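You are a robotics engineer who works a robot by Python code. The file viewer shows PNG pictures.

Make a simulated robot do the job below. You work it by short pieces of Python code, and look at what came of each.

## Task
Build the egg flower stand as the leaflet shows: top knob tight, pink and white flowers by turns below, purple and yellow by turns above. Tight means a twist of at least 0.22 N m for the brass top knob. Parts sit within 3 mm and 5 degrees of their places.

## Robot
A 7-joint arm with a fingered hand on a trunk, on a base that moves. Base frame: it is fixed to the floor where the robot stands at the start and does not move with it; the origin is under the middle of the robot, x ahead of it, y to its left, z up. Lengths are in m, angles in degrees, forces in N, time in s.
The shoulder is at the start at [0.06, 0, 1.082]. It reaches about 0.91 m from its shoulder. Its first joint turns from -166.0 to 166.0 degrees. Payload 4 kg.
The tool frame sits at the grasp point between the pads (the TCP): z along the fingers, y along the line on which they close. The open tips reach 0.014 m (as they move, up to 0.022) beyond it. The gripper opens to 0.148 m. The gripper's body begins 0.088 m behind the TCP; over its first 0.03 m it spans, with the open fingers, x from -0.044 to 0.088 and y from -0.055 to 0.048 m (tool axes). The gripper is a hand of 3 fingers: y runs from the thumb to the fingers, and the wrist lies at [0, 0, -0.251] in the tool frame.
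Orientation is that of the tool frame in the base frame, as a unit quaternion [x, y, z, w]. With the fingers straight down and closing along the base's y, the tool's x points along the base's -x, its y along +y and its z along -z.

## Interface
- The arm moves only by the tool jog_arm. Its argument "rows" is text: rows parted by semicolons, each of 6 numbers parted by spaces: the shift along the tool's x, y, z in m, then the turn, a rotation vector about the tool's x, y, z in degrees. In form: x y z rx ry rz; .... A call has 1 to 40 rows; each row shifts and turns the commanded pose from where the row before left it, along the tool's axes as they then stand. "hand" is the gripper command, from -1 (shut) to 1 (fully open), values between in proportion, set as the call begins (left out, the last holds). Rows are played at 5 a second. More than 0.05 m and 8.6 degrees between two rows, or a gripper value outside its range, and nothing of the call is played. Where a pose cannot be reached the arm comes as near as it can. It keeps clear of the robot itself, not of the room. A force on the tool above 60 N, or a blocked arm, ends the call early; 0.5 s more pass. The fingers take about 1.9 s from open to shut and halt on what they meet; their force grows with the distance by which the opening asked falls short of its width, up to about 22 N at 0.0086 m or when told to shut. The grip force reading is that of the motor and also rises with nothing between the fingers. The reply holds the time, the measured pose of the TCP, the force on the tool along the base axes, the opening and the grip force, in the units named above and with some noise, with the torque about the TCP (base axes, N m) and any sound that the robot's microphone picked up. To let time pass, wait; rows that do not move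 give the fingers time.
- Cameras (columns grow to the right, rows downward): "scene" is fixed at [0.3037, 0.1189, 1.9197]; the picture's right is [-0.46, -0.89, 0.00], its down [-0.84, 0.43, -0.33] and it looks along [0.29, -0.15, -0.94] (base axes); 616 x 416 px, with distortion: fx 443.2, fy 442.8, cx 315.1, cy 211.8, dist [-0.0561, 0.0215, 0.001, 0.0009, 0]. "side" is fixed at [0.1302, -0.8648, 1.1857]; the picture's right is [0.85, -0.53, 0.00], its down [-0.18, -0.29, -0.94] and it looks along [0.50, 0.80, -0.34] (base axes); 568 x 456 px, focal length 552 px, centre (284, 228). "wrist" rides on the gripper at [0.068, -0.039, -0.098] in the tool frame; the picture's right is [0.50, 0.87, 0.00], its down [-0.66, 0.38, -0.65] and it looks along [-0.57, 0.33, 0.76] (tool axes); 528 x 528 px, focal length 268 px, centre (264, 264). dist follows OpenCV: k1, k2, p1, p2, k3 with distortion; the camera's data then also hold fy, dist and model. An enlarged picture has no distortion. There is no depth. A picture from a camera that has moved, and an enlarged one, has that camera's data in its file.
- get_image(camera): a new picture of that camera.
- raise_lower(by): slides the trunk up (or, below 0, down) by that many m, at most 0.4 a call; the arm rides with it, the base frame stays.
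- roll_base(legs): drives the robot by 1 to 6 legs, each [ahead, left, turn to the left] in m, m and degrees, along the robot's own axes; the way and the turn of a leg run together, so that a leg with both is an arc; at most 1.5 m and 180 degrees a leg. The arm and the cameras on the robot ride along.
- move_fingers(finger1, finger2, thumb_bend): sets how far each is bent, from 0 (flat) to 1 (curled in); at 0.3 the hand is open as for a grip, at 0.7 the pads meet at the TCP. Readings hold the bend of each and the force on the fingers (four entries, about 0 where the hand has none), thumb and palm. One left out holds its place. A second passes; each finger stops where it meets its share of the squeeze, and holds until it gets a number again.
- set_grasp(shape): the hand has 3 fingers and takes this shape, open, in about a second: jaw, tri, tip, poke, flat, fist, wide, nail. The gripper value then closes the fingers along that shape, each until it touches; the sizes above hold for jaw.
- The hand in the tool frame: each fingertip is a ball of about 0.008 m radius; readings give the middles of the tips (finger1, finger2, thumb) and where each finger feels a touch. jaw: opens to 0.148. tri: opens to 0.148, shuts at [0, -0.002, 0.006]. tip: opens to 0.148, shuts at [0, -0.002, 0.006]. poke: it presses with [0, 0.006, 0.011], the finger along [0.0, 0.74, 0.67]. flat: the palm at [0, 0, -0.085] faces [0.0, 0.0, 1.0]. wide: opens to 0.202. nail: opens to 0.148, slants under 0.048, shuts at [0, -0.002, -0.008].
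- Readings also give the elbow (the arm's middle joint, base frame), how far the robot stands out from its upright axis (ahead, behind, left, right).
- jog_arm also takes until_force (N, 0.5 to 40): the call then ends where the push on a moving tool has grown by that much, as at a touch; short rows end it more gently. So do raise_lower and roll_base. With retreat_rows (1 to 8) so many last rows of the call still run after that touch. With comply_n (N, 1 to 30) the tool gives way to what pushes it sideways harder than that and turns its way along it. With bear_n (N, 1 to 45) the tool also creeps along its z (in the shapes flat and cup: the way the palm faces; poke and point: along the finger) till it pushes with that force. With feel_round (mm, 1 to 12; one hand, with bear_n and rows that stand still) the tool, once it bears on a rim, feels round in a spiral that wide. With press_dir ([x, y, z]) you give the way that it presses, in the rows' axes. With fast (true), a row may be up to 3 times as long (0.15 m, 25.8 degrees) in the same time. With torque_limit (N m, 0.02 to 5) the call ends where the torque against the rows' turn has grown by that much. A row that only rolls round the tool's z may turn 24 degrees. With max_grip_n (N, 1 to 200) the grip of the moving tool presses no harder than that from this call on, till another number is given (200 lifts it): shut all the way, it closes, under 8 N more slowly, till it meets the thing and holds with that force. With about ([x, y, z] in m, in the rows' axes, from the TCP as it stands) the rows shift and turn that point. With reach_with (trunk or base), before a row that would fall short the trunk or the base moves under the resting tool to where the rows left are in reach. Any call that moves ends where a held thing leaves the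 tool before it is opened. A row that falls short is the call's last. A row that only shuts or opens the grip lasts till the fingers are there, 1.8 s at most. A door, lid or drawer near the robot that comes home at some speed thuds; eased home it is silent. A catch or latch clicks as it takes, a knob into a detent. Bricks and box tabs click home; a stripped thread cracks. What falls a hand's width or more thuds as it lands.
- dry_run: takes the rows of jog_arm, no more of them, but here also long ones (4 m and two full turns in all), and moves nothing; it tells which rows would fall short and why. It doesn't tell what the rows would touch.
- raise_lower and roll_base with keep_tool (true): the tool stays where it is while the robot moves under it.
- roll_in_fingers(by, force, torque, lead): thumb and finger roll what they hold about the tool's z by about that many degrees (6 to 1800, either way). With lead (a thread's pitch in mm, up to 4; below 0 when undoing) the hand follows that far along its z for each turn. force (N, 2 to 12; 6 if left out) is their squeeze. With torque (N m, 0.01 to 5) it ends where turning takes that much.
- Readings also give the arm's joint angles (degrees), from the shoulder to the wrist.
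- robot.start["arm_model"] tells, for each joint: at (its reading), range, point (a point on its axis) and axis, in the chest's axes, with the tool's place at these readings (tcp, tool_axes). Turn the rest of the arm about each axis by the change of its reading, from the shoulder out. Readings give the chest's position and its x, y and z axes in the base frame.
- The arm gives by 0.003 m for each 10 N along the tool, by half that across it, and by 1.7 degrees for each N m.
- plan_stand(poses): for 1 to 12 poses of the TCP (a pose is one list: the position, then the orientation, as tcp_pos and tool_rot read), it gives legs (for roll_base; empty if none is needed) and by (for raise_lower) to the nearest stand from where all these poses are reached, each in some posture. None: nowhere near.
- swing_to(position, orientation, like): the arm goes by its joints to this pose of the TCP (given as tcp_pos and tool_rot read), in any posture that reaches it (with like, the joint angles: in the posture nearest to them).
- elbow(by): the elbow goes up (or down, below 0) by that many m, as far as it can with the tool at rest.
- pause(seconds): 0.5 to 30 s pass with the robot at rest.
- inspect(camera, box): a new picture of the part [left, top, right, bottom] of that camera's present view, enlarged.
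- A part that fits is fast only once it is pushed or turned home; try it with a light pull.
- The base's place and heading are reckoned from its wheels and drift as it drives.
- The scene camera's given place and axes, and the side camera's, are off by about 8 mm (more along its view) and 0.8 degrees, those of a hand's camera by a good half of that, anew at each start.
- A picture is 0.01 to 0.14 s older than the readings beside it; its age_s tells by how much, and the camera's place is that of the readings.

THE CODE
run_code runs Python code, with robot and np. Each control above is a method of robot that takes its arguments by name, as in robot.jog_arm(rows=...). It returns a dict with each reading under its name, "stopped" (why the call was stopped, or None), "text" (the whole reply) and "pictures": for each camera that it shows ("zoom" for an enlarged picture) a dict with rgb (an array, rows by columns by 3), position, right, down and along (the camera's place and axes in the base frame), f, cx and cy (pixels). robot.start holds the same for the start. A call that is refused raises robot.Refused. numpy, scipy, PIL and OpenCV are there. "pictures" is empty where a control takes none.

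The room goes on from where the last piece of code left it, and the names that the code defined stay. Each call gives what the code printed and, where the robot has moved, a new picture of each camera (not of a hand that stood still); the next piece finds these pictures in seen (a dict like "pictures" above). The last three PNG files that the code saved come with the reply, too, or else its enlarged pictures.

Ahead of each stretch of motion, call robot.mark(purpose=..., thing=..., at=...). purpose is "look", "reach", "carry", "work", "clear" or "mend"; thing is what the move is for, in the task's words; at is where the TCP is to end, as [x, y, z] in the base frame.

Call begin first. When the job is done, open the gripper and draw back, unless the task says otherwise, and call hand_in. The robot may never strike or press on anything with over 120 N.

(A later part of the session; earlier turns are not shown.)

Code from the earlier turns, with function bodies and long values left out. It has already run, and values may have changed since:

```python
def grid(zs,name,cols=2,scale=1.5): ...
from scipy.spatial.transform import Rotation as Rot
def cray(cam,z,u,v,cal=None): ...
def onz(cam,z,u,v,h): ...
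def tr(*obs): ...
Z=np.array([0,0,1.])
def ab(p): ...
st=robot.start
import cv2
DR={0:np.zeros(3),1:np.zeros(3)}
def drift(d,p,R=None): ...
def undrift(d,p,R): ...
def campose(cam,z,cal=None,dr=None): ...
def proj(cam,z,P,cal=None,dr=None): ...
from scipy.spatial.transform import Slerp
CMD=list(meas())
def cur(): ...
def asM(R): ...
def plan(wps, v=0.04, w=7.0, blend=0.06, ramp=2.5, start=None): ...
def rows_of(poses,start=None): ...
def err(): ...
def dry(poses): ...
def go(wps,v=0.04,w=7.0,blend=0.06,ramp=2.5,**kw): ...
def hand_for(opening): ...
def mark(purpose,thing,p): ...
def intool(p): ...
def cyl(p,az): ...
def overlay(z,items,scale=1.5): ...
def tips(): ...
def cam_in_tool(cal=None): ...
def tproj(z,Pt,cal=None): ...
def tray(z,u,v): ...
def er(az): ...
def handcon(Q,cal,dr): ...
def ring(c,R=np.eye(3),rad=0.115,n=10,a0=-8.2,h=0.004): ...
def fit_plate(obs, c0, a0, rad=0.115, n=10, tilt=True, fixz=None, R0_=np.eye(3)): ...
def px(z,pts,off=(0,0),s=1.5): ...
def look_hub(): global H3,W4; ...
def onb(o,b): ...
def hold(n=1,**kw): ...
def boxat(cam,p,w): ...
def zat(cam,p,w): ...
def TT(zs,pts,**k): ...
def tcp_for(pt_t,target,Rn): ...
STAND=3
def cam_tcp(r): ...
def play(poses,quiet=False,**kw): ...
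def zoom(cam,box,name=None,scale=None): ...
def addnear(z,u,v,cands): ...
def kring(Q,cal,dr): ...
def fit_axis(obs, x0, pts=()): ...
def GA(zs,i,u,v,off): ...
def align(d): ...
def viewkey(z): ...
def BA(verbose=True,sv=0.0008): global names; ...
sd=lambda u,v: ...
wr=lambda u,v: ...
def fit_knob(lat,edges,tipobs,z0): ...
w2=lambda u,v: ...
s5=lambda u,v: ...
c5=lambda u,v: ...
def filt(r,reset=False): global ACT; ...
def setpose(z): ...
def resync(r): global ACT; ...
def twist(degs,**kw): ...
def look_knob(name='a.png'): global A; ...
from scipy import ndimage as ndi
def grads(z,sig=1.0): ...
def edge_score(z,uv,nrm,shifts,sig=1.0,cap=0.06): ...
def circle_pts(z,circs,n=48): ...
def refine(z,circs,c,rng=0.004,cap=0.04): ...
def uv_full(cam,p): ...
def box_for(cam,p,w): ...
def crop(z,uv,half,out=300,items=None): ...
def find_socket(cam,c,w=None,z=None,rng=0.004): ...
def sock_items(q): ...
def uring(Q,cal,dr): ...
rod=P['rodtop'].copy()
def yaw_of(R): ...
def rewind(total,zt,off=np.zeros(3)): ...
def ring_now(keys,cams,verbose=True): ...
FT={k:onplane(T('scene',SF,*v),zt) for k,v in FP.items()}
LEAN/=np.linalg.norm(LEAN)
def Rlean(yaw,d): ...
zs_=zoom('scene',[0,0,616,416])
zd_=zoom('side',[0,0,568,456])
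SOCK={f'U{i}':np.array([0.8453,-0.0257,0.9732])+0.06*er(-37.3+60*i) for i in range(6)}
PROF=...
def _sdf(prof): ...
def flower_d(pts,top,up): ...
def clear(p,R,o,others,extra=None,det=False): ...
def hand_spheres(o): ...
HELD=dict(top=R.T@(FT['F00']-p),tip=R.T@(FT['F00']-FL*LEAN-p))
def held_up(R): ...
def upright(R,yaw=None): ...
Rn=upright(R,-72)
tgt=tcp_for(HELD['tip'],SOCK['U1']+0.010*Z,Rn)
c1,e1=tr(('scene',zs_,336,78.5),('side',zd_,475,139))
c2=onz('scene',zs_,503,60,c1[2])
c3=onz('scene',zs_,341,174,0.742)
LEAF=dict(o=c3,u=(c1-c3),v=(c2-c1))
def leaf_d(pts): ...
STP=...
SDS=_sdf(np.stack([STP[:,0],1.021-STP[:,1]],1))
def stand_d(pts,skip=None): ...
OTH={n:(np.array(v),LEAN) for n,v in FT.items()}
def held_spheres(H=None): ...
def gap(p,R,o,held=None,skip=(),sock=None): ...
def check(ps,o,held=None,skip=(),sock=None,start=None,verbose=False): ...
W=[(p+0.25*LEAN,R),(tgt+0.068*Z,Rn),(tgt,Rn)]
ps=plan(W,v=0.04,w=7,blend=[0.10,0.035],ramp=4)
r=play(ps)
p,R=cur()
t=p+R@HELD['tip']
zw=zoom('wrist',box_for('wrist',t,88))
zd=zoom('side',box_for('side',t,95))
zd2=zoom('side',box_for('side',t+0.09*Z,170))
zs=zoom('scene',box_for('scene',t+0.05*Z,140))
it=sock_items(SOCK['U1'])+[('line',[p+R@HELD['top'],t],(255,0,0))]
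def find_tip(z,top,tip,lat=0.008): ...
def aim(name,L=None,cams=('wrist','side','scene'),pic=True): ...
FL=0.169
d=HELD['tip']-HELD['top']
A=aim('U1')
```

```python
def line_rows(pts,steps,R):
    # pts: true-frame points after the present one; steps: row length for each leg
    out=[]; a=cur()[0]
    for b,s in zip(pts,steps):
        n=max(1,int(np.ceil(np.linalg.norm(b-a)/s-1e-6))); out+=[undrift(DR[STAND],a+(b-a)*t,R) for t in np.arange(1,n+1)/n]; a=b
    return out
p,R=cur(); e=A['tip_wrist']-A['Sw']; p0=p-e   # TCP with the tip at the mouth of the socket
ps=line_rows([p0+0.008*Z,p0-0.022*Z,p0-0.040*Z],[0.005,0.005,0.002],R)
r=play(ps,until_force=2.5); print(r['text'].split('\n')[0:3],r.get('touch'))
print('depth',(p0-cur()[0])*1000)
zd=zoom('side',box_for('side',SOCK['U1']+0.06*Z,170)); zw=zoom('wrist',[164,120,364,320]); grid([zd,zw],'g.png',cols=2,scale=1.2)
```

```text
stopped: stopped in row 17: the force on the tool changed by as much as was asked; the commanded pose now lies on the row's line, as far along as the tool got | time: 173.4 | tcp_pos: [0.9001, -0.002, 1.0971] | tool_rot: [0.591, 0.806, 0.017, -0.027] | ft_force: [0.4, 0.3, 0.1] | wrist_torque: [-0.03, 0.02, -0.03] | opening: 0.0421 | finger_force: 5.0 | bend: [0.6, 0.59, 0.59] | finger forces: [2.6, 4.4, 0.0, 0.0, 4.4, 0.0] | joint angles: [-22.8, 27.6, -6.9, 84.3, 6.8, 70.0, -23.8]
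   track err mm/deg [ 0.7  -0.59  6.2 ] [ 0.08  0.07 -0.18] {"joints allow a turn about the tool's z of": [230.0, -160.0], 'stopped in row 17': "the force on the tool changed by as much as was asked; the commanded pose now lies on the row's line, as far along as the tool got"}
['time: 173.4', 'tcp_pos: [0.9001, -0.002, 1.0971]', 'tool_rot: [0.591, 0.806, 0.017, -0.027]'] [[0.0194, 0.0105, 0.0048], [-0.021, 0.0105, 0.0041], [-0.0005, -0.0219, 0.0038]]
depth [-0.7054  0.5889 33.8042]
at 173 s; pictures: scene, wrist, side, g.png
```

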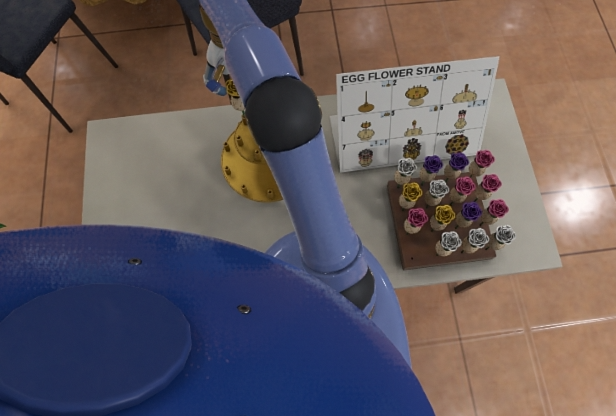

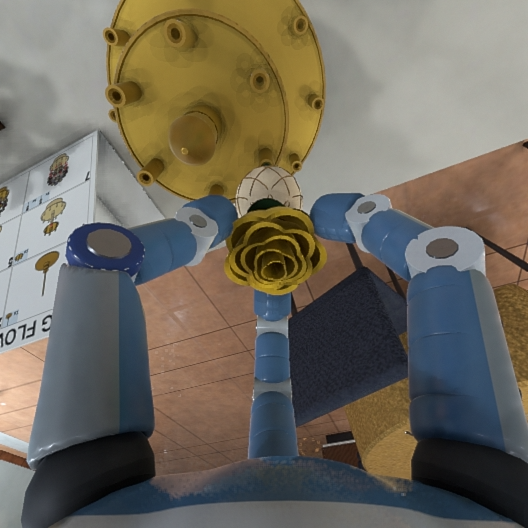

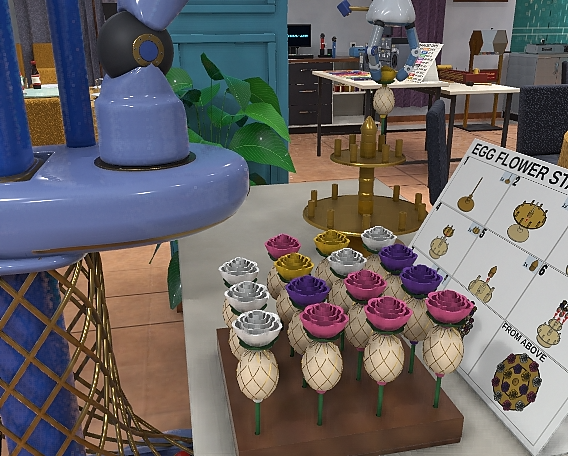

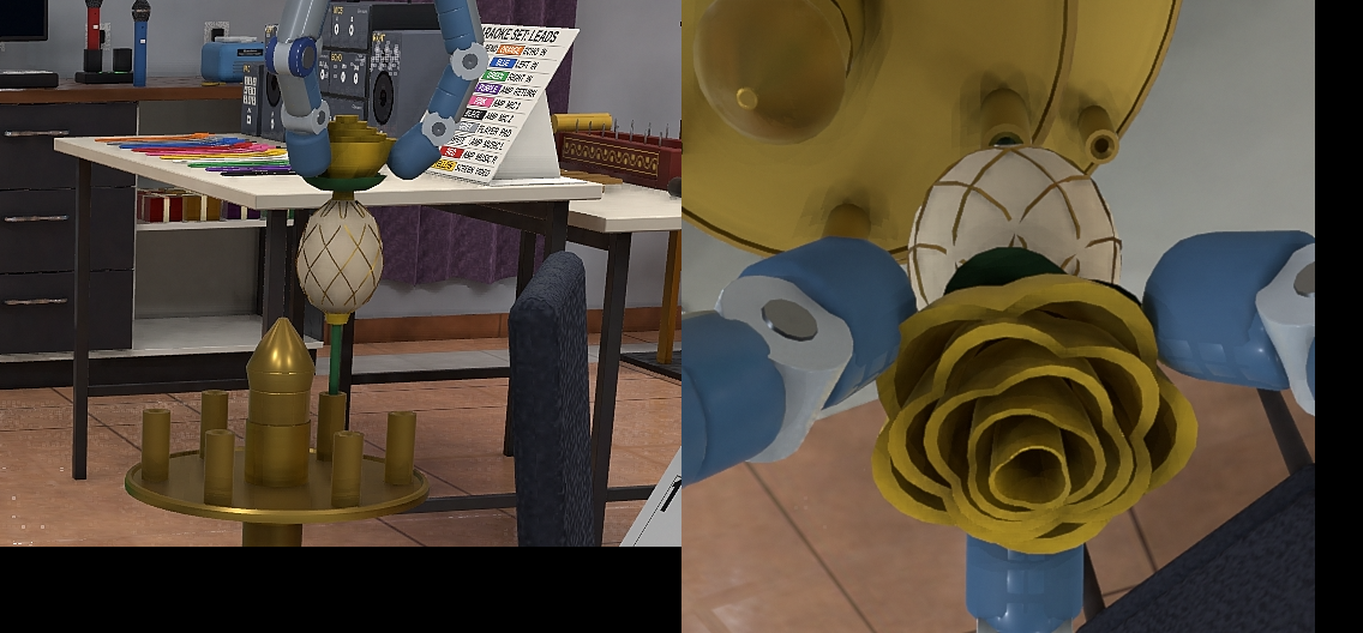

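```python
PROF[-2:,1]=0.169; SDF=_sdf(PROF)
DEPTH=0.0338
OTH['U1']=(SOCK['U1']+(FL-DEPTH)*Z,Z.copy())
BOXF=[372,140,528,245]; REF=zoom('scene',BOXF); FT0={n:np.array(v) for n,v in FT.items()}
grid([overlay(REF,[('circ',v[0],0.005,(0,255,0)) for n,v in OTH.items() if n[0]=='F'],1.5)],'ref.png',cols=1,scale=1)
SH=np.array([0.405,0.006])
def q7_est(p,yaw): return np.degrees(np.arctan2(p[1]-SH[1],p[0]-SH[0]))-yaw-90
def scan_pick(n,others_gone=(),o=0.058,depth=0.0115,yaws=range(-180,180,5)):
    top,up=OTH[n]; out=[]
    for y in yaws:
        R=Rlean(y,up); g=gap(top-depth*up,R,o,skip=(n,)+tuple(others_gone)); out.append((y,g))
    return out
for n,gone in (('F31',()),('F32',('F31',)),('F20',('F31','F32')),('F11',('F31','F32','F20')),('F12',('F31','F32','F20','F11'))):
    o_=scan_pick(n,gone,yaws=range(-170,31,10)); print(n,' '.join(f'{y}:{g[0]*1000:.0f}' for y,g in o_),'| q7 at -60:',round(q7_est(FT[n],-60)))
```

```text
F31 -170:2 -160:-4 -150:-7 -140:-8 -130:-7 -120:-6 -110:-7 -100:-6 -90:-8 -80:-9 -70:-8 -60:-4 -50:2 -40:-3 -30:-6 -20:-7 -10:-6 0:-7 10:-8 20:-6 30:-8 | q7 at -60: -93
F32 -170:2 -160:-4 -150:-7 -140:-8 -130:-7 -120:-6 -110:-7 -100:-6 -90:-2 -80:3 -70:10 -60:9 -50:2 -40:-3 -30:-6 -20:-8 -10:-6 0:-7 10:-8 20:-6 30:-3 | q7 at -60: -99
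F20 -170:-10 -160:-9 -150:-7 -140:-8 -130:-7 -120:-6 -110:-7 -100:-6 -90:-2 -80:1 -70:-5 -60:-9 -50:-10 -40:-9 -30:-6 -20:-7 -10:-6 0:-6 10:-8 20:-7 30:-3 | q7 at -60: -93
F11 -170:-11 -160:-9 -150:-7 -140:-8 -130:-7 -120:-6 -110:-7 -100:-6 -90:-8 -80:-9 -70:-9 -60:-9 -50:-11 -40:-9 -30:-6 -20:-8 -10:-6 0:-6 10:-8 20:-7 30:-8 | q7 at -60: -109
F12 -170:-10 -160:-8 -150:-6 -140:-8 -130:-7 -120:-6 -110:-7 -100:-6 -90:-3 -80:1 -70:-5 -60:-9 -50:-10 -40:-8 -30:-5 -20:-7 -10:-6 0:-7 10:-8 20:-7 30:-3 | q7 at -60: -114
at 173 s; pictures: ref.png
```

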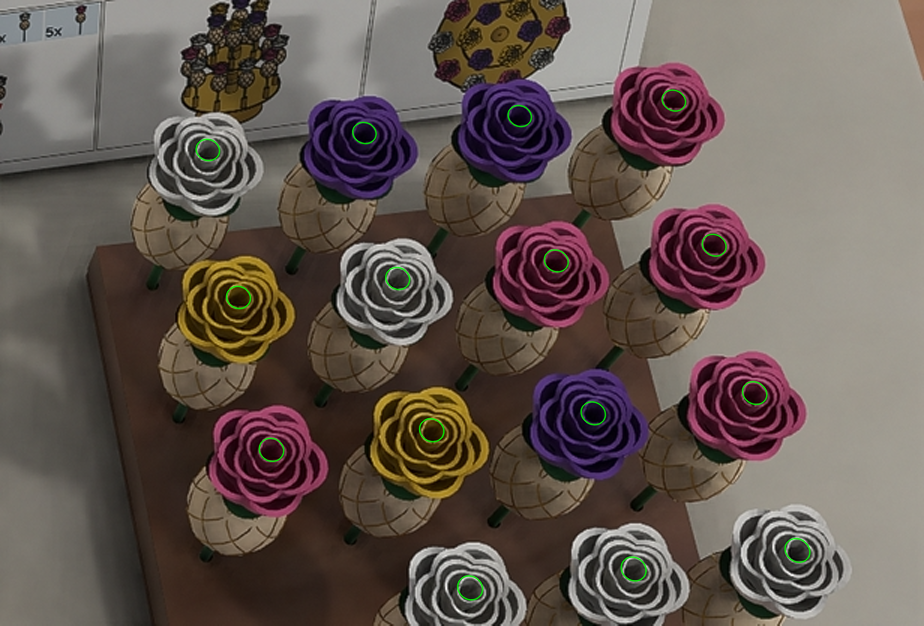

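```python
BOXF=[372,140,552,262]; REF=zoom('scene',BOXF)
COL={**{n:'yellow' for n in ('F00','F11','F20')},**{n:'purple' for n in ('F12','F31','F32')},**{n:'white' for n in ('F01','F02','F03','F21','F30')},**{n:'pink' for n in ('F10','F13','F22','F23','F33')}}
OPEN=0.057
def release(o=None):
    p,R=cur(); mark('clear',THING,p+0.04*Z)
    r=hold(1,hand=hand_for(o or OPEN),quiet=True); print('released: opening',r['opening'],'finger forces',r['finger forces'],'touch',r.get('touch'),r['stopped']); return r
def plan_reach(n,Rp,g,first=None,hov=0.028):
    p,R=cur(); up=OTH[n][1]
    W=(first or [(p+0.08*Z,R)])+[(g+0.13*up,Rp),(g+hov*up,Rp)]
    return plan(W,v=0.045,w=8,blend=[0.045]*(len(W)-2)+[0.08],ramp=3)
THING='yellow flower'
n='F31'; Rp=Rlean(-50.3,LEAN); g=OTH[n][0]-0.0105*LEAN
ps=plan_reach(n,Rp,g); dry(ps); check(ps,OPEN)
r=release()
if r['opening']>0.053:
    THING=COL[n]+' flower'; mark('reach',THING,g); r=play(ps); print(np.round((cur()[0]-g)*1000,1))
def view_pick(n):
    top,up=OTH[n]; it=[]
    for m,(t,u) in OTH.items():
        if m[0]=='F' and np.linalg.norm(t-top)<0.08: it+=[('circ',t,0.005,(0,255,0)),('circ',t-0.013*u,0.026,(0,255,0))]
    zw=zoom('wrist',[134,120,404,390]); zd=zoom('side',box_for('side',top+0.02*Z,150))
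    grid([overlay(zw,it,1),zd],'g.png',cols=2,scale=1.1)
view_pick(n)
```

```text
18 rows: every row is in reach
fingertips at the last pose, as now bent (base frame): [[0.591, -0.354, 0.932], [0.623, -0.391, 0.932], [0.574, -0.399, 0.934]]
gaps mm: 1 6 21 43 45 55 80 110 133 133 135 136 125 103 74 42 24 18 | least [(0, 1.0, 'U1', 'finger2'), (1, 6.5, 'U1', 'finger2'), (17, 17.9, 'F31', 'finger3')]
released: opening 0.0574 finger forces [0.0, 0.0, 0.1, 0.0, 0.0, 0.1] touch None None
stopped: None | time: 178.7 | tcp_pos: [0.5951, -0.3827, 0.9391] | tool_rot: [0.428, 0.904, -0.007, -0.016] | ft_force: [-0.4, 0.3, 0.7] | wrist_torque: [0.01, 0.03, -0.04] | opening: 0.0579 | finger_force: 0.0 | bend: [0.55, 0.55, 0.54] | finger forces: [0.0, 0.0, 0.0, 0.1, 0.0, 0.0] | joint angles: [27.0, 32.6, -18.8, 110.2, 12.7, 40.2, -112.7]
   track err mm/deg [-2.41 -2.1   0.94] [ 0.05  0.24 -0.19] {"joints allow a turn about the tool's z of": [330.0, -120.0]}
[-0.9 -1.6 28.7]
at 179 s; pictures: scene, wrist, side, g.png
```

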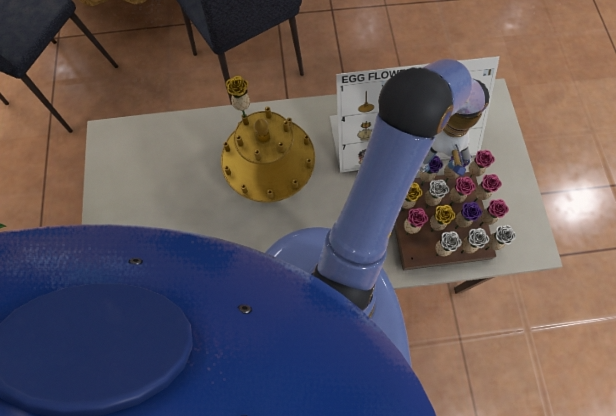

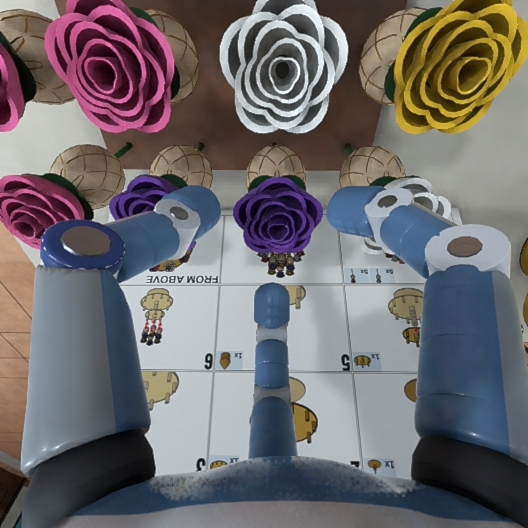

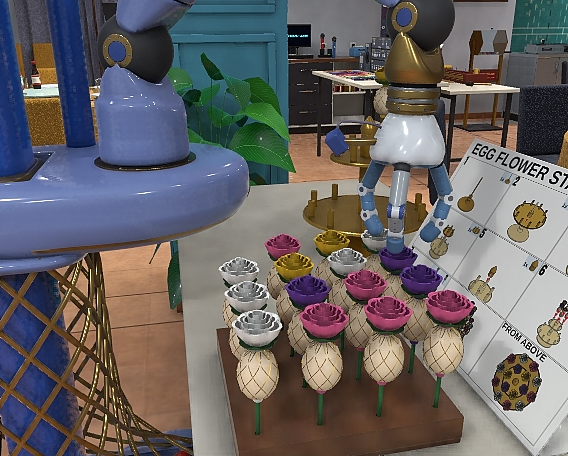

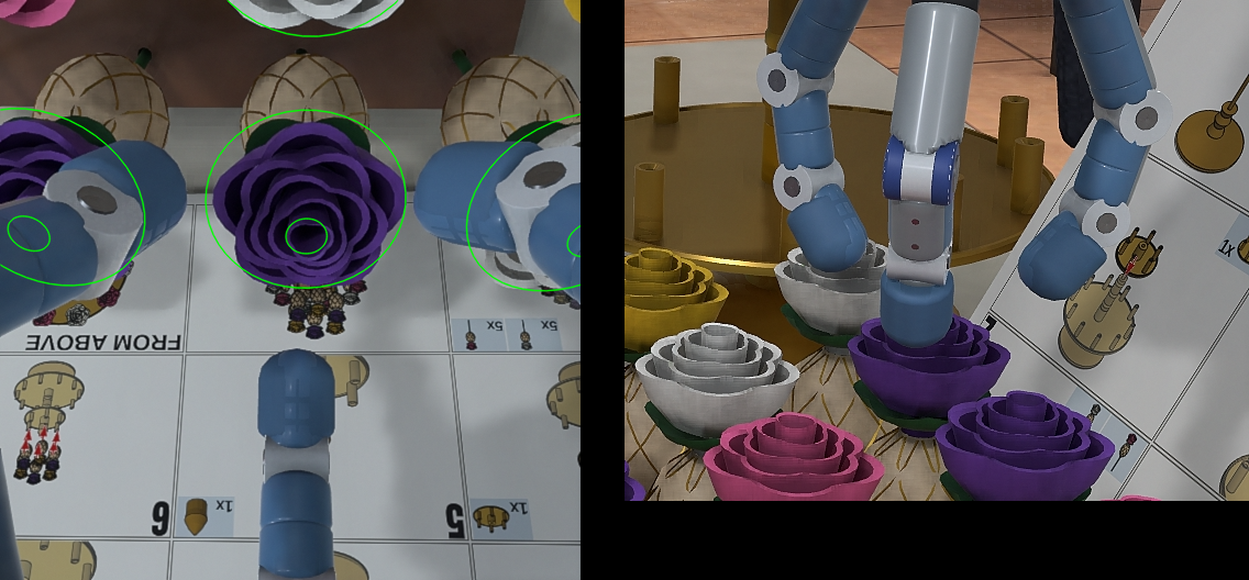

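```python
def grab(n,g,Rp,force=5):
    global HELD
    top,up=OTH[n]
    r=play(line_rows([g+0.016*up,g],[0.005,0.005],Rp),until_force=2.5,quiet=True); e=cur()[0]-g
    print('down:',r['stopped'],np.round(e*1000,1),r['ft_force'],r['finger forces'],r.get('touch'))
    if r['stopped']: return False
    r=hold(2,hand=hand_for(0.02),max_grip_n=force,quiet=True); p,R=cur()
    print('shut: opening',r['opening'],'forces',r['finger forces'],'ft',r.get('mean force'),'\n tips',r['fingertips'],'\n touch',r.get('touch'))
    HELD=dict(top=R.T@(top-p),tip=R.T@(top-FL*up-p))
    t=r.get('touch')
    if t and len(t)==3 and all(x is not None and len(x)==3 for x in t):
        for x in t:
            q=p+R@np.array(x)-top; h=-(q@up); print('   contact below top %.1f r %.1f'%(h*1000,np.linalg.norm(q+h*up)*1000),end='')
        print()
    return 0.036<r['opening']<0.05 and min(np.array(r['finger forces'])[[0,1,4]])>1.0
ok=grab(n,g,Rp); print(ok); view_pick(n)
def rose_mask(z,col):
    h=cv2.cvtColor(cv2.GaussianBlur(z['rgb'],(0,0),1),cv2.COLOR_RGB2HSV).astype(int); H,S,V=h[...,0],h[...,1],h[...,2]
    return {'yellow':(H>18)&(H<32)&(S>170),'purple':(H>125)&(H<150)&(S>90),'pink':(H>158)&(H<178)&(S>110),'white':(S<30)}[col]
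def locate_top(n,col=None):
    top,up=OTH[n]; z=zoom('scene',box_for('scene',top,102)); uv,sc=refine(z,[(top,0.0050),(top,0.0039)],top,0.008)
    q=onz('scene',z,*uv,top[2]); return q,sc,crop(z,uv,110,out=300,items=[('circ',q,0.005,(0,255,0)),('circ',q-0.013*Z,0.026,(0,255,0))])
q,sc,t_=locate_top('U1'); print(np.round((q-OTH['U1'][0])*1000,1),sc); grid([t_],'t.png',cols=1,scale=1.5)
```

```text
down: None [-0.3  0.5  0.8] [0.7, 1.0, 0.3] [0.0, 0.0, 0.0, 0.1, 0.0, 0.1] None
shut: opening 0.0423 forces [4.3, 4.3, 0.1, 0.0, 4.4, 0.0] ft [-0.14, 0.3, 0.44] 
 tips [[0.0251, 0.015, 0.0059], [-0.0248, 0.0133, 0.0064], [-0.0007, -0.0289, 0.0056]] 
 touch [[0.021, 0.0108, 0.0043], [-0.0202, 0.0115, 0.0041], [0.0015, -0.0225, 0.0038]]
   contact below top 14.2 r 24.3   contact below top 14.0 r 22.6   contact below top 13.6 r 22.6
True
[ 1.5 -1.3  0. ] 0.9784435870378975
at 182 s; pictures: scene, wrist, side, g.png, t.png
```

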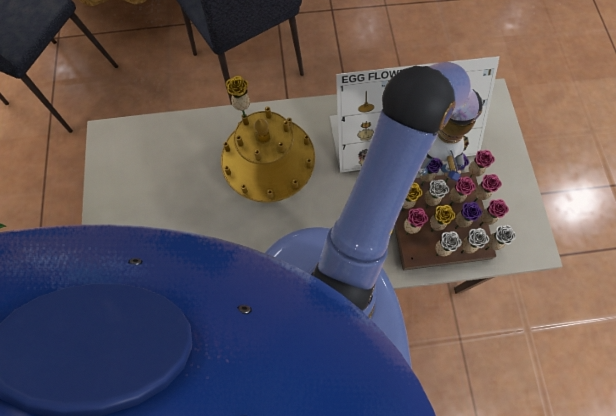

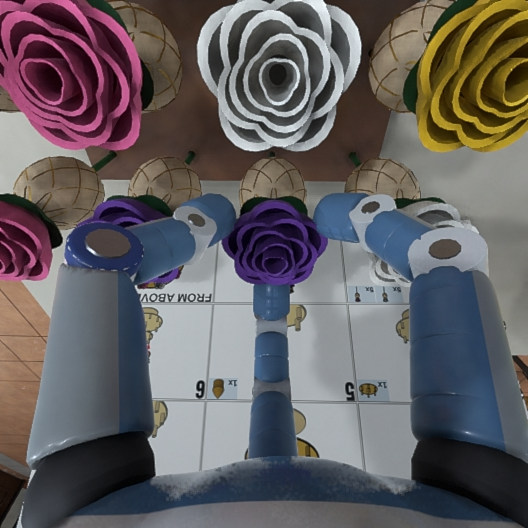

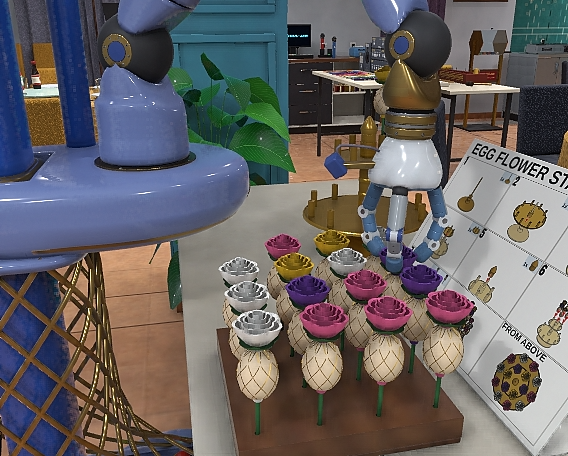

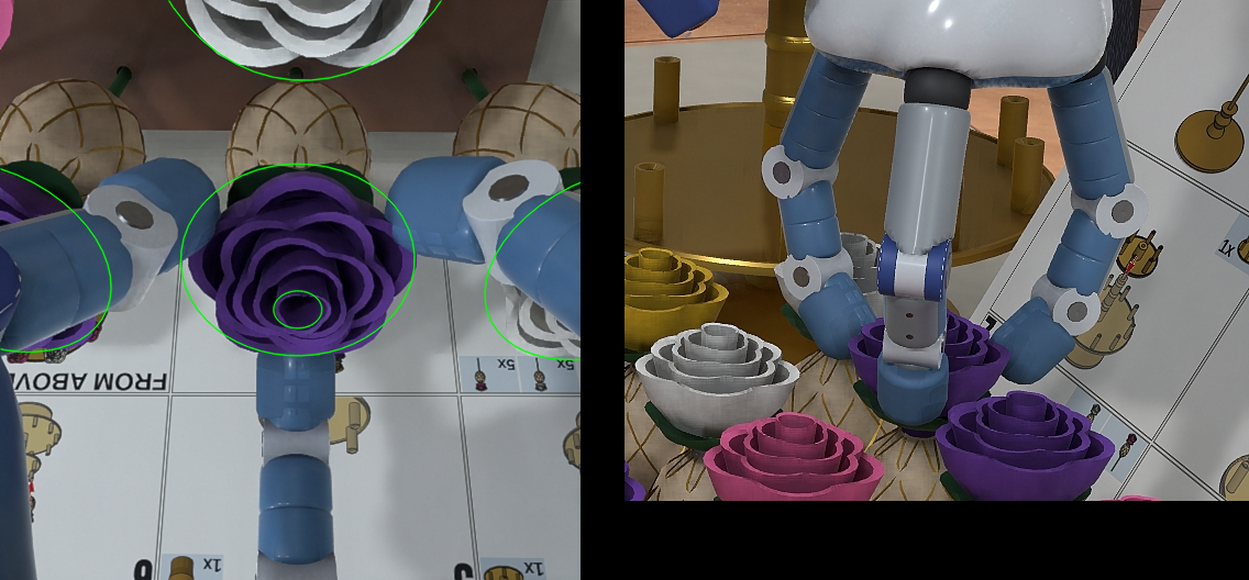

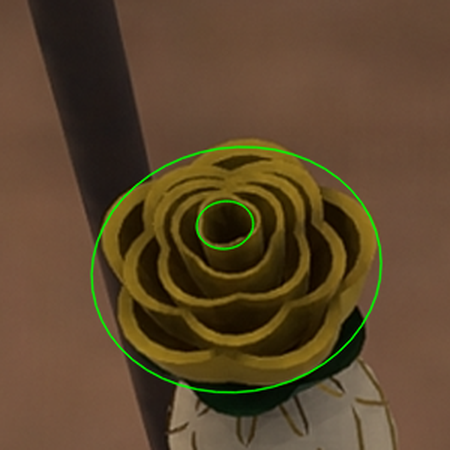

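```python
def set_top(n,q):
    b=SOCK[n]-DEPTH*Z; OTH[n]=(q,(q-b)/np.linalg.norm(q-b))
set_top('U1',q); del OTH['F31']
def visible(p,R,targets):
    o=p+R@cam_in_tool()[0]; m=1
    for t in targets:
        pts=o+np.outer(np.linspace(0.05,0.97,60),t-o)
        for nn,v in OTH.items():
            if nn[0]!='F': m=min(m,flower_d(pts,*v).min())
        m=min(m,stand_d(pts[:-4]).min()+0.004)
    return m
def scan_place(s,yaws,o=None):
    R0_=cur()[1]
    for y in yaws:
        Rn=upright(R0_,y); gs=[gap(tcp_for(HELD['tip'],SOCK[s]+h*Z,Rn),Rn,o or OPEN,None,sock=s) for h in (0.01,-0.012,-DEPTH)]; g_=min(gs)
        ph=tcp_for(HELD['tip'],SOCK[s]+0.01*Z,Rn)
        print(y,'gap %.1f'%(g_[0]*1000),g_[1],g_[2],'view %.0f'%(1000*visible(ph,Rn,[SOCK[s],SOCK[s]+0.01*Z])),'q7 %.0f'%q7_est(ph,y))
scan_place('U0',range(-60,1,10))
```

```text
-60 gap -13.1 U1 finger1 view 29 q7 -38
-50 gap -10.1 U1 finger1 view 29 q7 -48
-40 gap -4.8 U1 finger1 view 29 q7 -58
-30 gap 2.1 U1 finger1 view 29 q7 -68
-20 gap 9.3 U1 finger1 view 29 q7 -78
-10 gap 16.1 U1 finger1 view 29 q7 -88
0 gap 10.1 U1 finger2 view 29 q7 -98
at 182 s; pictures: none, as the robot has not moved
```

```python
def plan_carry(s,Rn,via,lift=0.22,blend=None,hov=0.010,v=0.045):
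    p,R=cur(); up=held_up(R); tgt=tcp_for(HELD['tip'],SOCK[s]+hov*Z,Rn)
    W=[(p+lift*up,R)]+[(tgt+np.array(d),Rn) for d in via]+[(tgt,Rn)]
    ps=plan(W,v=v,w=8,blend=blend or [0.07]+[0.04]*len(via),ramp=4); dry(ps); c=check(ps,0.042,held_spheres(),sock=s)
    return ps,tgt,c
s='U0'; Rn=upright(cur()[1],-15)
ps,tgt,c=plan_carry(s,Rn,[0.035*er(-90)+0.03*Z],lift=0.23)
if c[0]>0.004:
    mark('carry',THING,tgt-(DEPTH+0.01)*Z); r=play(ps); A=aim(s)
```

```text
19 rows: every row is in reach
fingertips at the last pose, as now bent (base frame): [[0.872, -0.041, 1.136], [0.92, -0.055, 1.136], [0.884, -0.09, 1.136]]
gaps mm: 8 12 21 20 31 39 45 62 70 85 111 100 88 74 55 52 28 17 14 | least [(0, 7.9, 'F30', 'finger1'), (1, 12.1, 'F30', 'finger1'), (18, 14.3, 'U1', 'held')]
stopped: None | time: 185.9 | tcp_pos: [0.8921, -0.0613, 1.142] | tool_rot: [0.132, 0.991, -0.003, 0.0] | ft_force: [0.2, -0.3, -1.0] | wrist_torque: [0.0, 0.0, 0.01] | opening: 0.0425 | finger_force: 5.2 | bend: [0.6, 0.6, 0.58] | finger forces: [3.5, 2.5, 0.0, 0.0, 3.5, 0.1] | joint angles: [-13.6, 24.0, -1.1, 81.3, 0.2, 74.6, -82.8]
   track err mm/deg [-0.11  1.23 -0.9 ] [-0.29  0.01  0.07] {"joints allow a turn about the tool's z of": [290.0, -100.0]}
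socket by wrist [0.6 0.3 0. ] score 0.8
wrist: tip - socket [-0.4  1.3  9.3] width 4.6
side: tip right of socket -2.1 above 14.4 L 0.1639 width 5.4 n [ 0.72 -0.69  0.  ]
scene: tip - socket [ 2.7 -1.   9.4] width 4.1
at 186 s; pictures: scene, wrist, side, a.png
```

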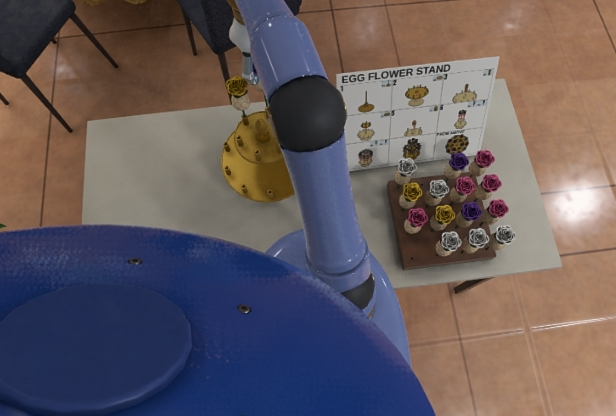

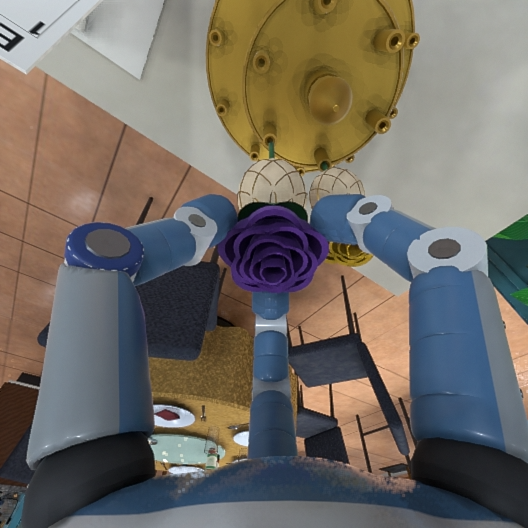

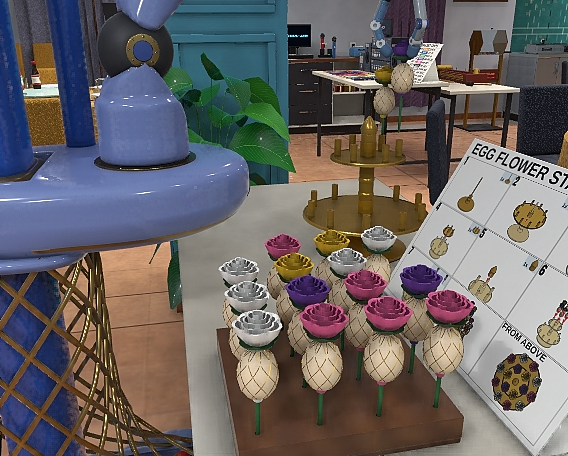

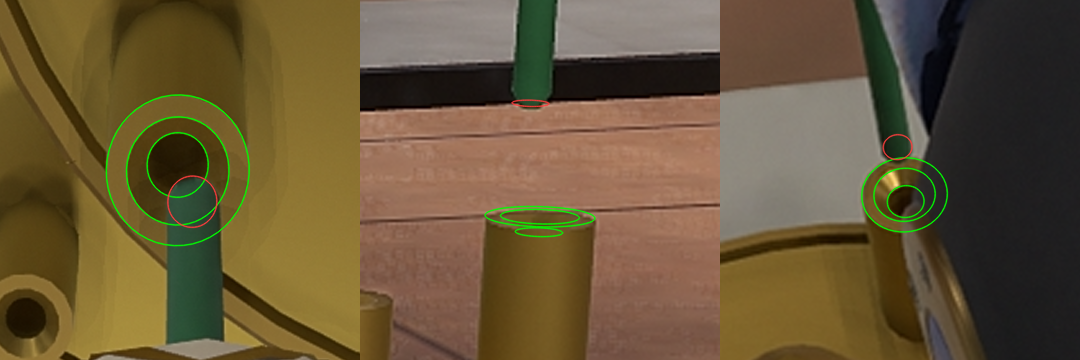

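```python
print(st['fingertips'],st.get('touch'))
p,R=cur(); top=p+R@HELD['top']; t=p+R@HELD['tip']
zd=zoom('side',box_for('side',top,95)); zw=zoom('wrist',[194,150,354,310]); zd2=zoom('side',box_for('side',t+0.08*Z,170))
it=[('line',[top,t],(255,0,0)),('circ',top,0.005,(0,255,0)),('circ',top-0.013*Z,0.026,(0,255,0))]
grid([overlay(z,it,1) for z in (zd,zw,zd2)],'g.png',cols=3,scale=1)
```

```text
[[0.0243, 0.0145, 0.0048], [-0.0235, 0.0133, 0.0055], [0.0, -0.0278, 0.0048]] [[0.0203, 0.0097, 0.004], [-0.0199, 0.0101, 0.0043], [0.0006, -0.0216, 0.0038]]
at 186 s; pictures: g.png
```

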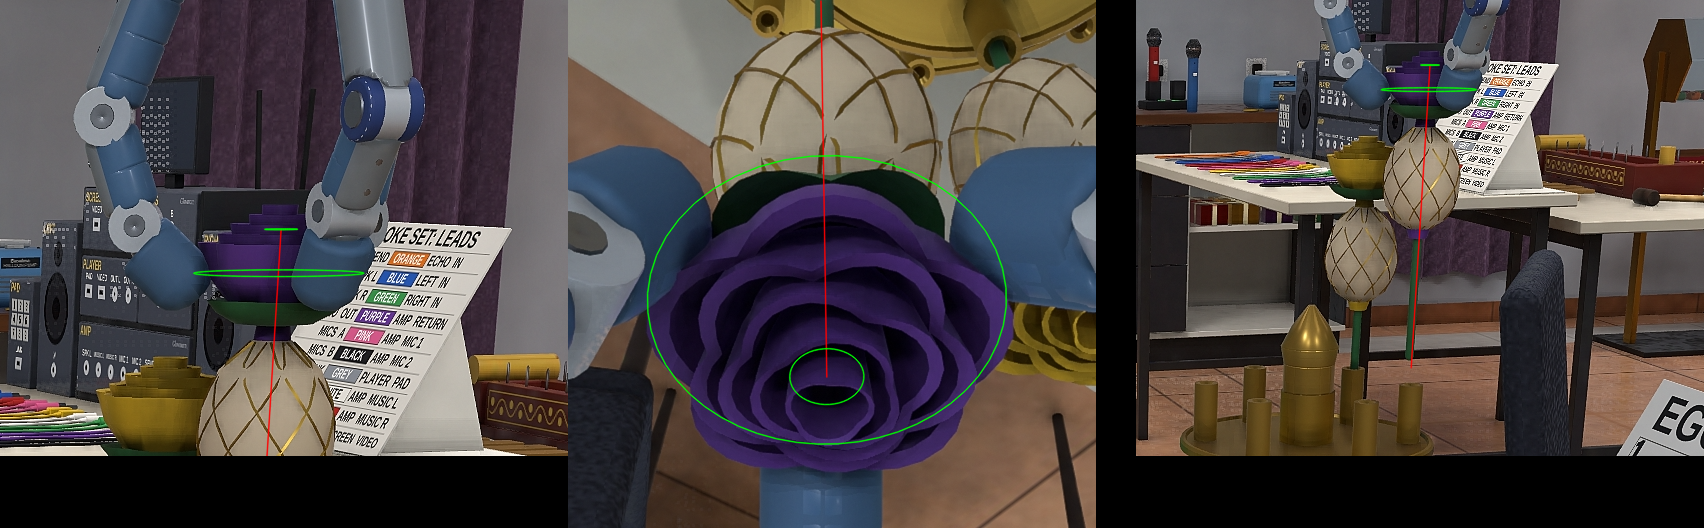

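```python
FL=0.1712; PROF[-2:,1]=FL; SDF=_sdf(PROF)
def fit_bud(pic=None):
    # slide of the held flower along its axis, from the bud's rim in the wrist picture
    p,R=cur(); up=held_up(R); top=p+R@HELD['top']
    z=zoom('wrist',box_for('wrist',top+0.004*up,100)); e1=np.cross(up,R[:,0]); e1/=np.linalg.norm(e1); e2=np.cross(up,e1)
    t=np.linspace(0,2*np.pi,40,endpoint=False); C=np.outer(np.cos(t),e1)+np.outer(np.sin(t),e2); best=[]
    gl=np.arange(-12,12.1,1.5); sh=np.stack(np.meshgrid(gl,[-1.5,0,1.5]),-1).reshape(-1,2)
    for s_ in np.arange(-0.005,0.0141,0.0005):
        U=[];N=[]
        for r_ in (0.0054,0.0042):
            uv=proj('wrist',z,top+s_*up+r_*C); d=np.roll(uv,-1,0)-np.roll(uv,1,0); d/=np.linalg.norm(d,axis=1)[:,None]; U.append(uv); N.append(np.stack([d[:,1],-d[:,0]],1))
        sc=edge_score(z,np.vstack(U),np.vstack(N),sh,sig=1.5,cap=0.03); i=np.argmax(sc); best.append((sc[i],s_,sh[i]))
    b=max(best,key=lambda x:x[0]); q=top+b[1]*up; o,d=cray('wrist',z,*(proj('wrist',z,q)+b[2])); q=o+d*((q-o)@up)/(d@up)
    others=max([x[0] for x in best if abs(x[1]-b[1])>0.002])
    print('slide %.1f mm, score %.2f (next %.2f), shift px'%(b[1]*1000,b[0],others),b[2])
    return q,crop(z,proj('wrist',z,q),130,out=360,items=[('circ',q,0.0054,up,(0,255,0))])
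q,t_=fit_bud(); grid([t_],'t.png',cols=1,scale=1.3)
print(np.round((q-top)*1000,1))
```

```text
slide -0.0 mm, score 0.71 (next 0.67), shift px [3. 0.]
[-0.1  0.2 -0. ]
at 186 s; pictures: t.png
```

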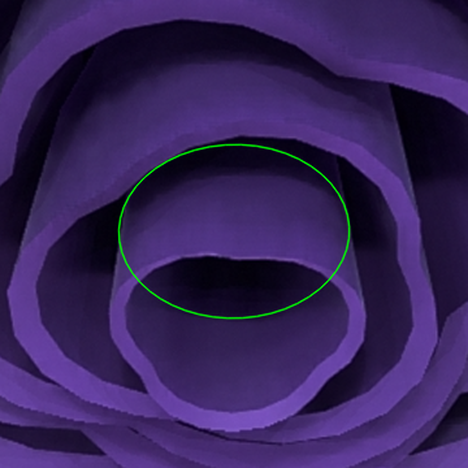

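```python
def fit_bud():
    p,R=cur(); up=held_up(R); top=p+R@HELD['top']
    z=zoom('wrist',box_for('wrist',top+0.004*up,100)); e1=np.cross(up,R[:,0]); e1/=np.linalg.norm(e1); e2=np.cross(up,e1)
    I=np.log(z['rgb'].astype(np.float32).max(2)+10); o,Rc=campose('wrist',z); k=z['f']/((top-o)@Rc[:,2])
    I=cv2.GaussianBlur(I,(0,0),1.3)
    t=np.linspace(0,2*np.pi,36,endpoint=False); C=np.outer(np.cos(t),e1)+np.outer(np.sin(t),e2); best=[]; rr=np.arange(0.0028,0.0066,0.0002)
    for s_ in np.arange(-0.005,0.0141,0.0005):
        uv0=proj('wrist',z,top+s_*up+rr[:,None,None]*C[None])
        for du in np.arange(-0.0016,0.00161,0.0004)*k:
            v=ndi.map_coordinates(I,[uv0[...,1]-.5,uv0[...,0]+du-.5],order=1)
            rid=np.minimum(v[4:-4]-v[:-8],2*(v[4:-4]-v[8:])+0.04)   # bright band, darker inside and outside
            best.append((np.tanh(rid.max(0)/0.12).mean()-0.6*np.tanh(np.abs(v[0]-np.median(v[0])).mean()),s_,du))
    b=max(best); q=top+b[1]*up; o,d=cray('wrist',z,*(proj('wrist',z,q)+[b[2],0])); q=o+d*((q-o)@up)/(d@up)
    print('slide %.1f mm, score %.2f (next %.2f), aside %.1f'%(b[1]*1000,b[0],max(x[0] for x in best if abs(x[1]-b[1])>0.002),b[2]/k*1000))
    return q,crop(z,proj('wrist',z,q),130,out=360,items=[('circ',q,0.005,up,(0,255,0))])
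q,t_=fit_bud(); grid([t_],'t.png',cols=1,scale=1)
print(np.round((q-top)*1000,1))
```

```text
slide 7.0 mm, score 0.77 (next 0.42), aside -0.0
[0. 0. 7.]
at 186 s; pictures: t.png
```

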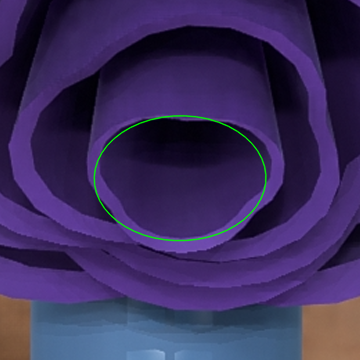

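```python
_aim=aim
def aim(name,cams=('wrist','side')):
    q,tb=fit_bud(); p,R=cur(); d=R.T@(q-p)-HELD['top']; HELD['top']=HELD['top']+d; HELD['tip']=HELD['tip']+d
    A=_aim(name,cams=cams,pic=False); tl=[tb]
    for cam in cams:
        z=A[cam][0]; it=sock_items(A['Sw'] if cam=='wrist' else SOCK[name])+([('circ',A['tip_wrist'],0.0023,(255,60,60))] if 'tip_wrist' in A else [])
        tl.append(crop(z,proj(cam,z,SOCK[name]+0.006*Z),{'wrist':110,'side':70}[cam],out=360,items=it))
    grid(tl,'a.png',cols=3,scale=0.9)
    if 'tip_wrist' in A:
        HELD['tip']=R.T@(A['tip_wrist']-p); u=held_up(R); print('lean of flower %.2f deg'%np.degrees(np.arccos(u[2])),np.round(u,3),'top in tool',np.round(HELD['top']*1000,1))
    return A
def insert(s,A):
    p,R=cur(); Rn=upright(R); Rn=Rn if np.degrees(np.arccos(held_up(R)[2]))>0.4 else R
    p0=tcp_for(HELD['tip'],A['Sw'],Rn); h=(p-p0)[2]
    ps=plan([(p0+min(0.005,h-0.002)*Z,Rn)],v=0.004,w=0.8,ramp=0.01); a=drift(DR[STAND],*ps[-1])[0]
    for dz in [0.001,-0.004,-0.009,-0.014,-0.019,-0.024,-0.028,-0.031,-0.033,-0.035,-0.037,-0.039,-0.041]: ps.append(undrift(DR[STAND],p0+dz*Z,Rn))
    r=play(ps,until_force=2.5,quiet=True); d=(p0-cur()[0])
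    print('insert:',(r['stopped'] or '')[:60],'| depth',np.round(d*1000,1),'ft',r['ft_force'],'opening',r['opening'],r['finger forces'],[l for l in r['text'].split('\n') if 'sound' in l])
    OTH[s]=(SOCK[s]+(FL-DEPTH)*Z,Z.copy())
    return bool(r['stopped']) and d[2]>0.031
set_top('U1',OTH['U1'][0]+np.array([-0.0016,0.0003,0.0022]))
A=aim('U0')
```

```text
slide 7.0 mm, score 0.77 (next 0.43), aside -0.0
socket by wrist [0.6 0.3 0. ] score 0.79
wrist: tip - socket [-1.6  0.9 14.1] width 4.5
side: tip right of socket -2.1 above 14.4 L 0.1709 width 5.4 n [ 0.72 -0.69  0.  ]
lean of flower 0.33 deg [ 0.006 -0.002  1.   ] top in tool [ -0.8  -0.  -16.8]
at 186 s; pictures: a.png
```

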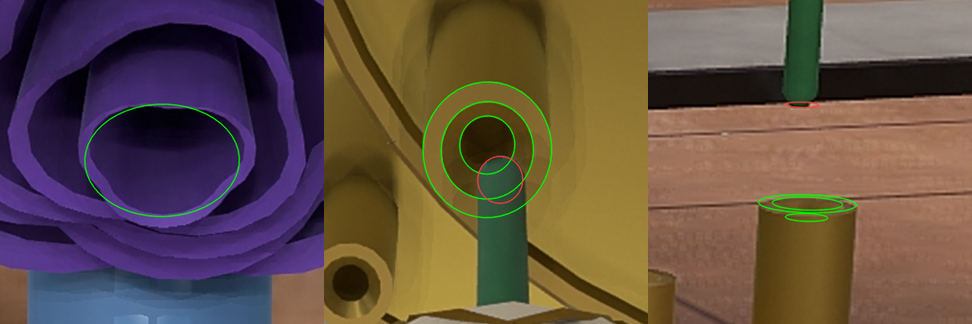

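```python
def next_pick(n,Rp,g,first=None,o=None,hov=0.028,minclear=-0.002):
    global THING
    ps=plan_reach(n,Rp,g,first,hov); t=robot.dry_run(rows=rows_of(ps[:40]))['text'].split('\n')[0]; print(len(ps),t)
    c=check(ps,o or OPEN,skip=(s,))
    if 'every row is in reach' not in t or c[0]<minclear: print('NOT MOVED'); return False
    r=release(o)
    if r['opening']<(o or OPEN)-0.004: print('NOT OPEN'); return False
    THING=COL[n]+' flower'; mark('reach',THING,g); r=play(ps,quiet=True); print('hover:',r['stopped'],np.round((cur()[0]-g)*1000,1),r['joint angles'],r['time'],[l for l in r['text'].split('\n') if 'sound' in l]); view_pick(n); return not r['stopped']
ok=insert('U0',A)
if ok:
    n='F32'; Rp=Rlean(-63,LEAN); g=OTH[n][0]-0.013*LEAN
    next_pick(n,Rp,g)
```

```text
insert: stopped in row 15: the force on the tool changed by as much  | depth [-0.5  0.1 34.1] ft [0.8, -0.1, -1.1] opening 0.042 [3.6, 2.2, 0.0, 0.0, 3.8, 0.1] []
18 every row is in reach
gaps mm: 10 13 27 57 79 107 129 126 126 128 130 134 124 103 73 41 22 16 | least [(0, 10.4, 'U1', 'finger1'), (1, 12.7, 'U1', 'finger1'), (17, 16.0, 'F32', 'finger3')]
released: opening 0.0573 finger forces [0.0, 0.0, 0.0, 0.1, 0.1, 0.0] touch None None
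hover: None [ 2.2 -0.2 26.8] [34.0, 39.5, -18.8, 98.4, 14.5, 45.4, -106.6] 194.9 []
at 195 s; pictures: scene, wrist, side, g.png
```

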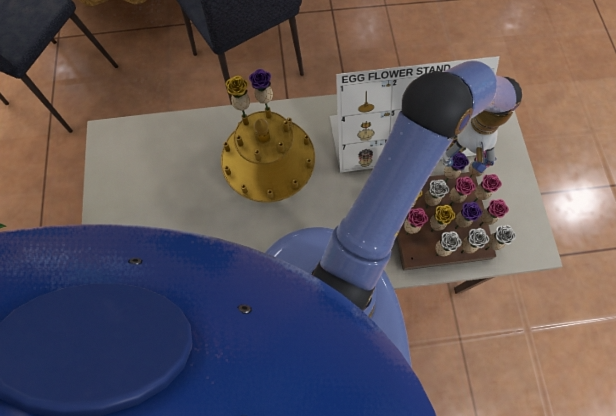

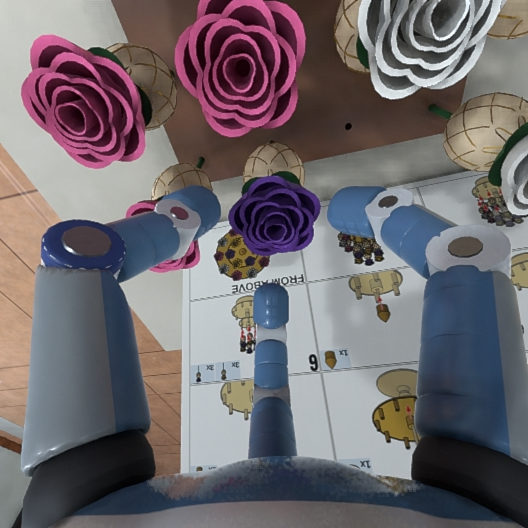

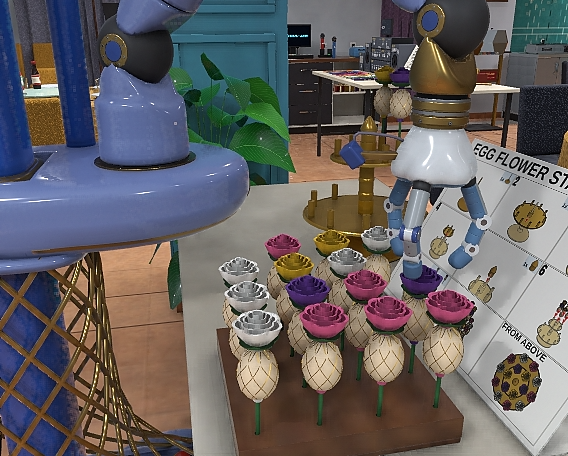

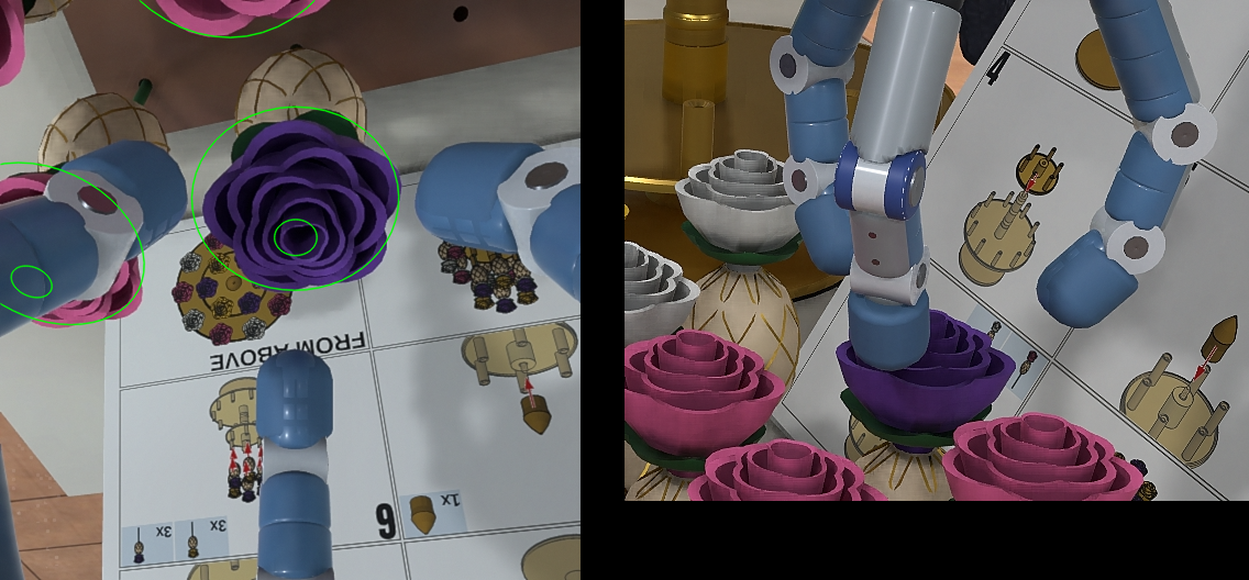

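```python
tl=[]
for m in ('U1','U0'):
    q,sc,t_=locate_top(m); print(m,np.round((q-SOCK[m])[:2]*1000,1),round(sc,2)); tl.append(t_); set_top(m,q)
ok=grab(n,g,Rp); print(ok); q,t_=fit_bud(); tl.append(t_); grid(tl,'t.png',cols=3,scale=0.8)
del OTH[n]; scan_place('U2',[-127,-117,-107,-97,-37,-27,-17,-7])
```

```text
U1 [ 0.3 -0.7] 0.97
U0 [1.  5.7] 0.97
down: None [-0.3  0.2 -0.1] [-0.3, -0.2, 0.6] [0.1, 0.0, 0.1, 0.0, 0.1, 0.0] None
shut: opening 0.0424 forces [4.1, 4.2, 0.1, 0.1, 3.8, 0.0] ft [-0.15, 0.21, 0.15] 
 tips [[0.0242, 0.0139, 0.0062], [-0.0245, 0.0136, 0.0056], [-0.0009, -0.0271, 0.0049]] 
 touch [[0.0198, 0.011, 0.0037], [-0.0209, 0.0109, 0.0046], [-0.0007, -0.023, 0.004]]
   contact below top 16.9 r 22.8   contact below top 17.8 r 23.2   contact below top 17.3 r 23.2
True
slide 2.0 mm, score 0.86 (next 0.30), aside 0.4
-127 gap 17.4 U1 finger2 view 29 q7 41
-117 gap 10.3 U1 finger2 view 29 q7 31
-107 gap 2.9 U1 finger2 view 29 q7 21
-97 gap -4.3 U1 finger2 view 29 q7 11
-37 gap -3.5 U1 finger2 view 29 q7 -49
-27 gap 3.8 U1 finger2 view 29 q7 -59
-17 gap 11.2 U1 finger2 view 29 q7 -69
-7 gap 17.6 U1 finger3 view 29 q7 -79
at 198 s; pictures: scene, wrist, side, t.png
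```

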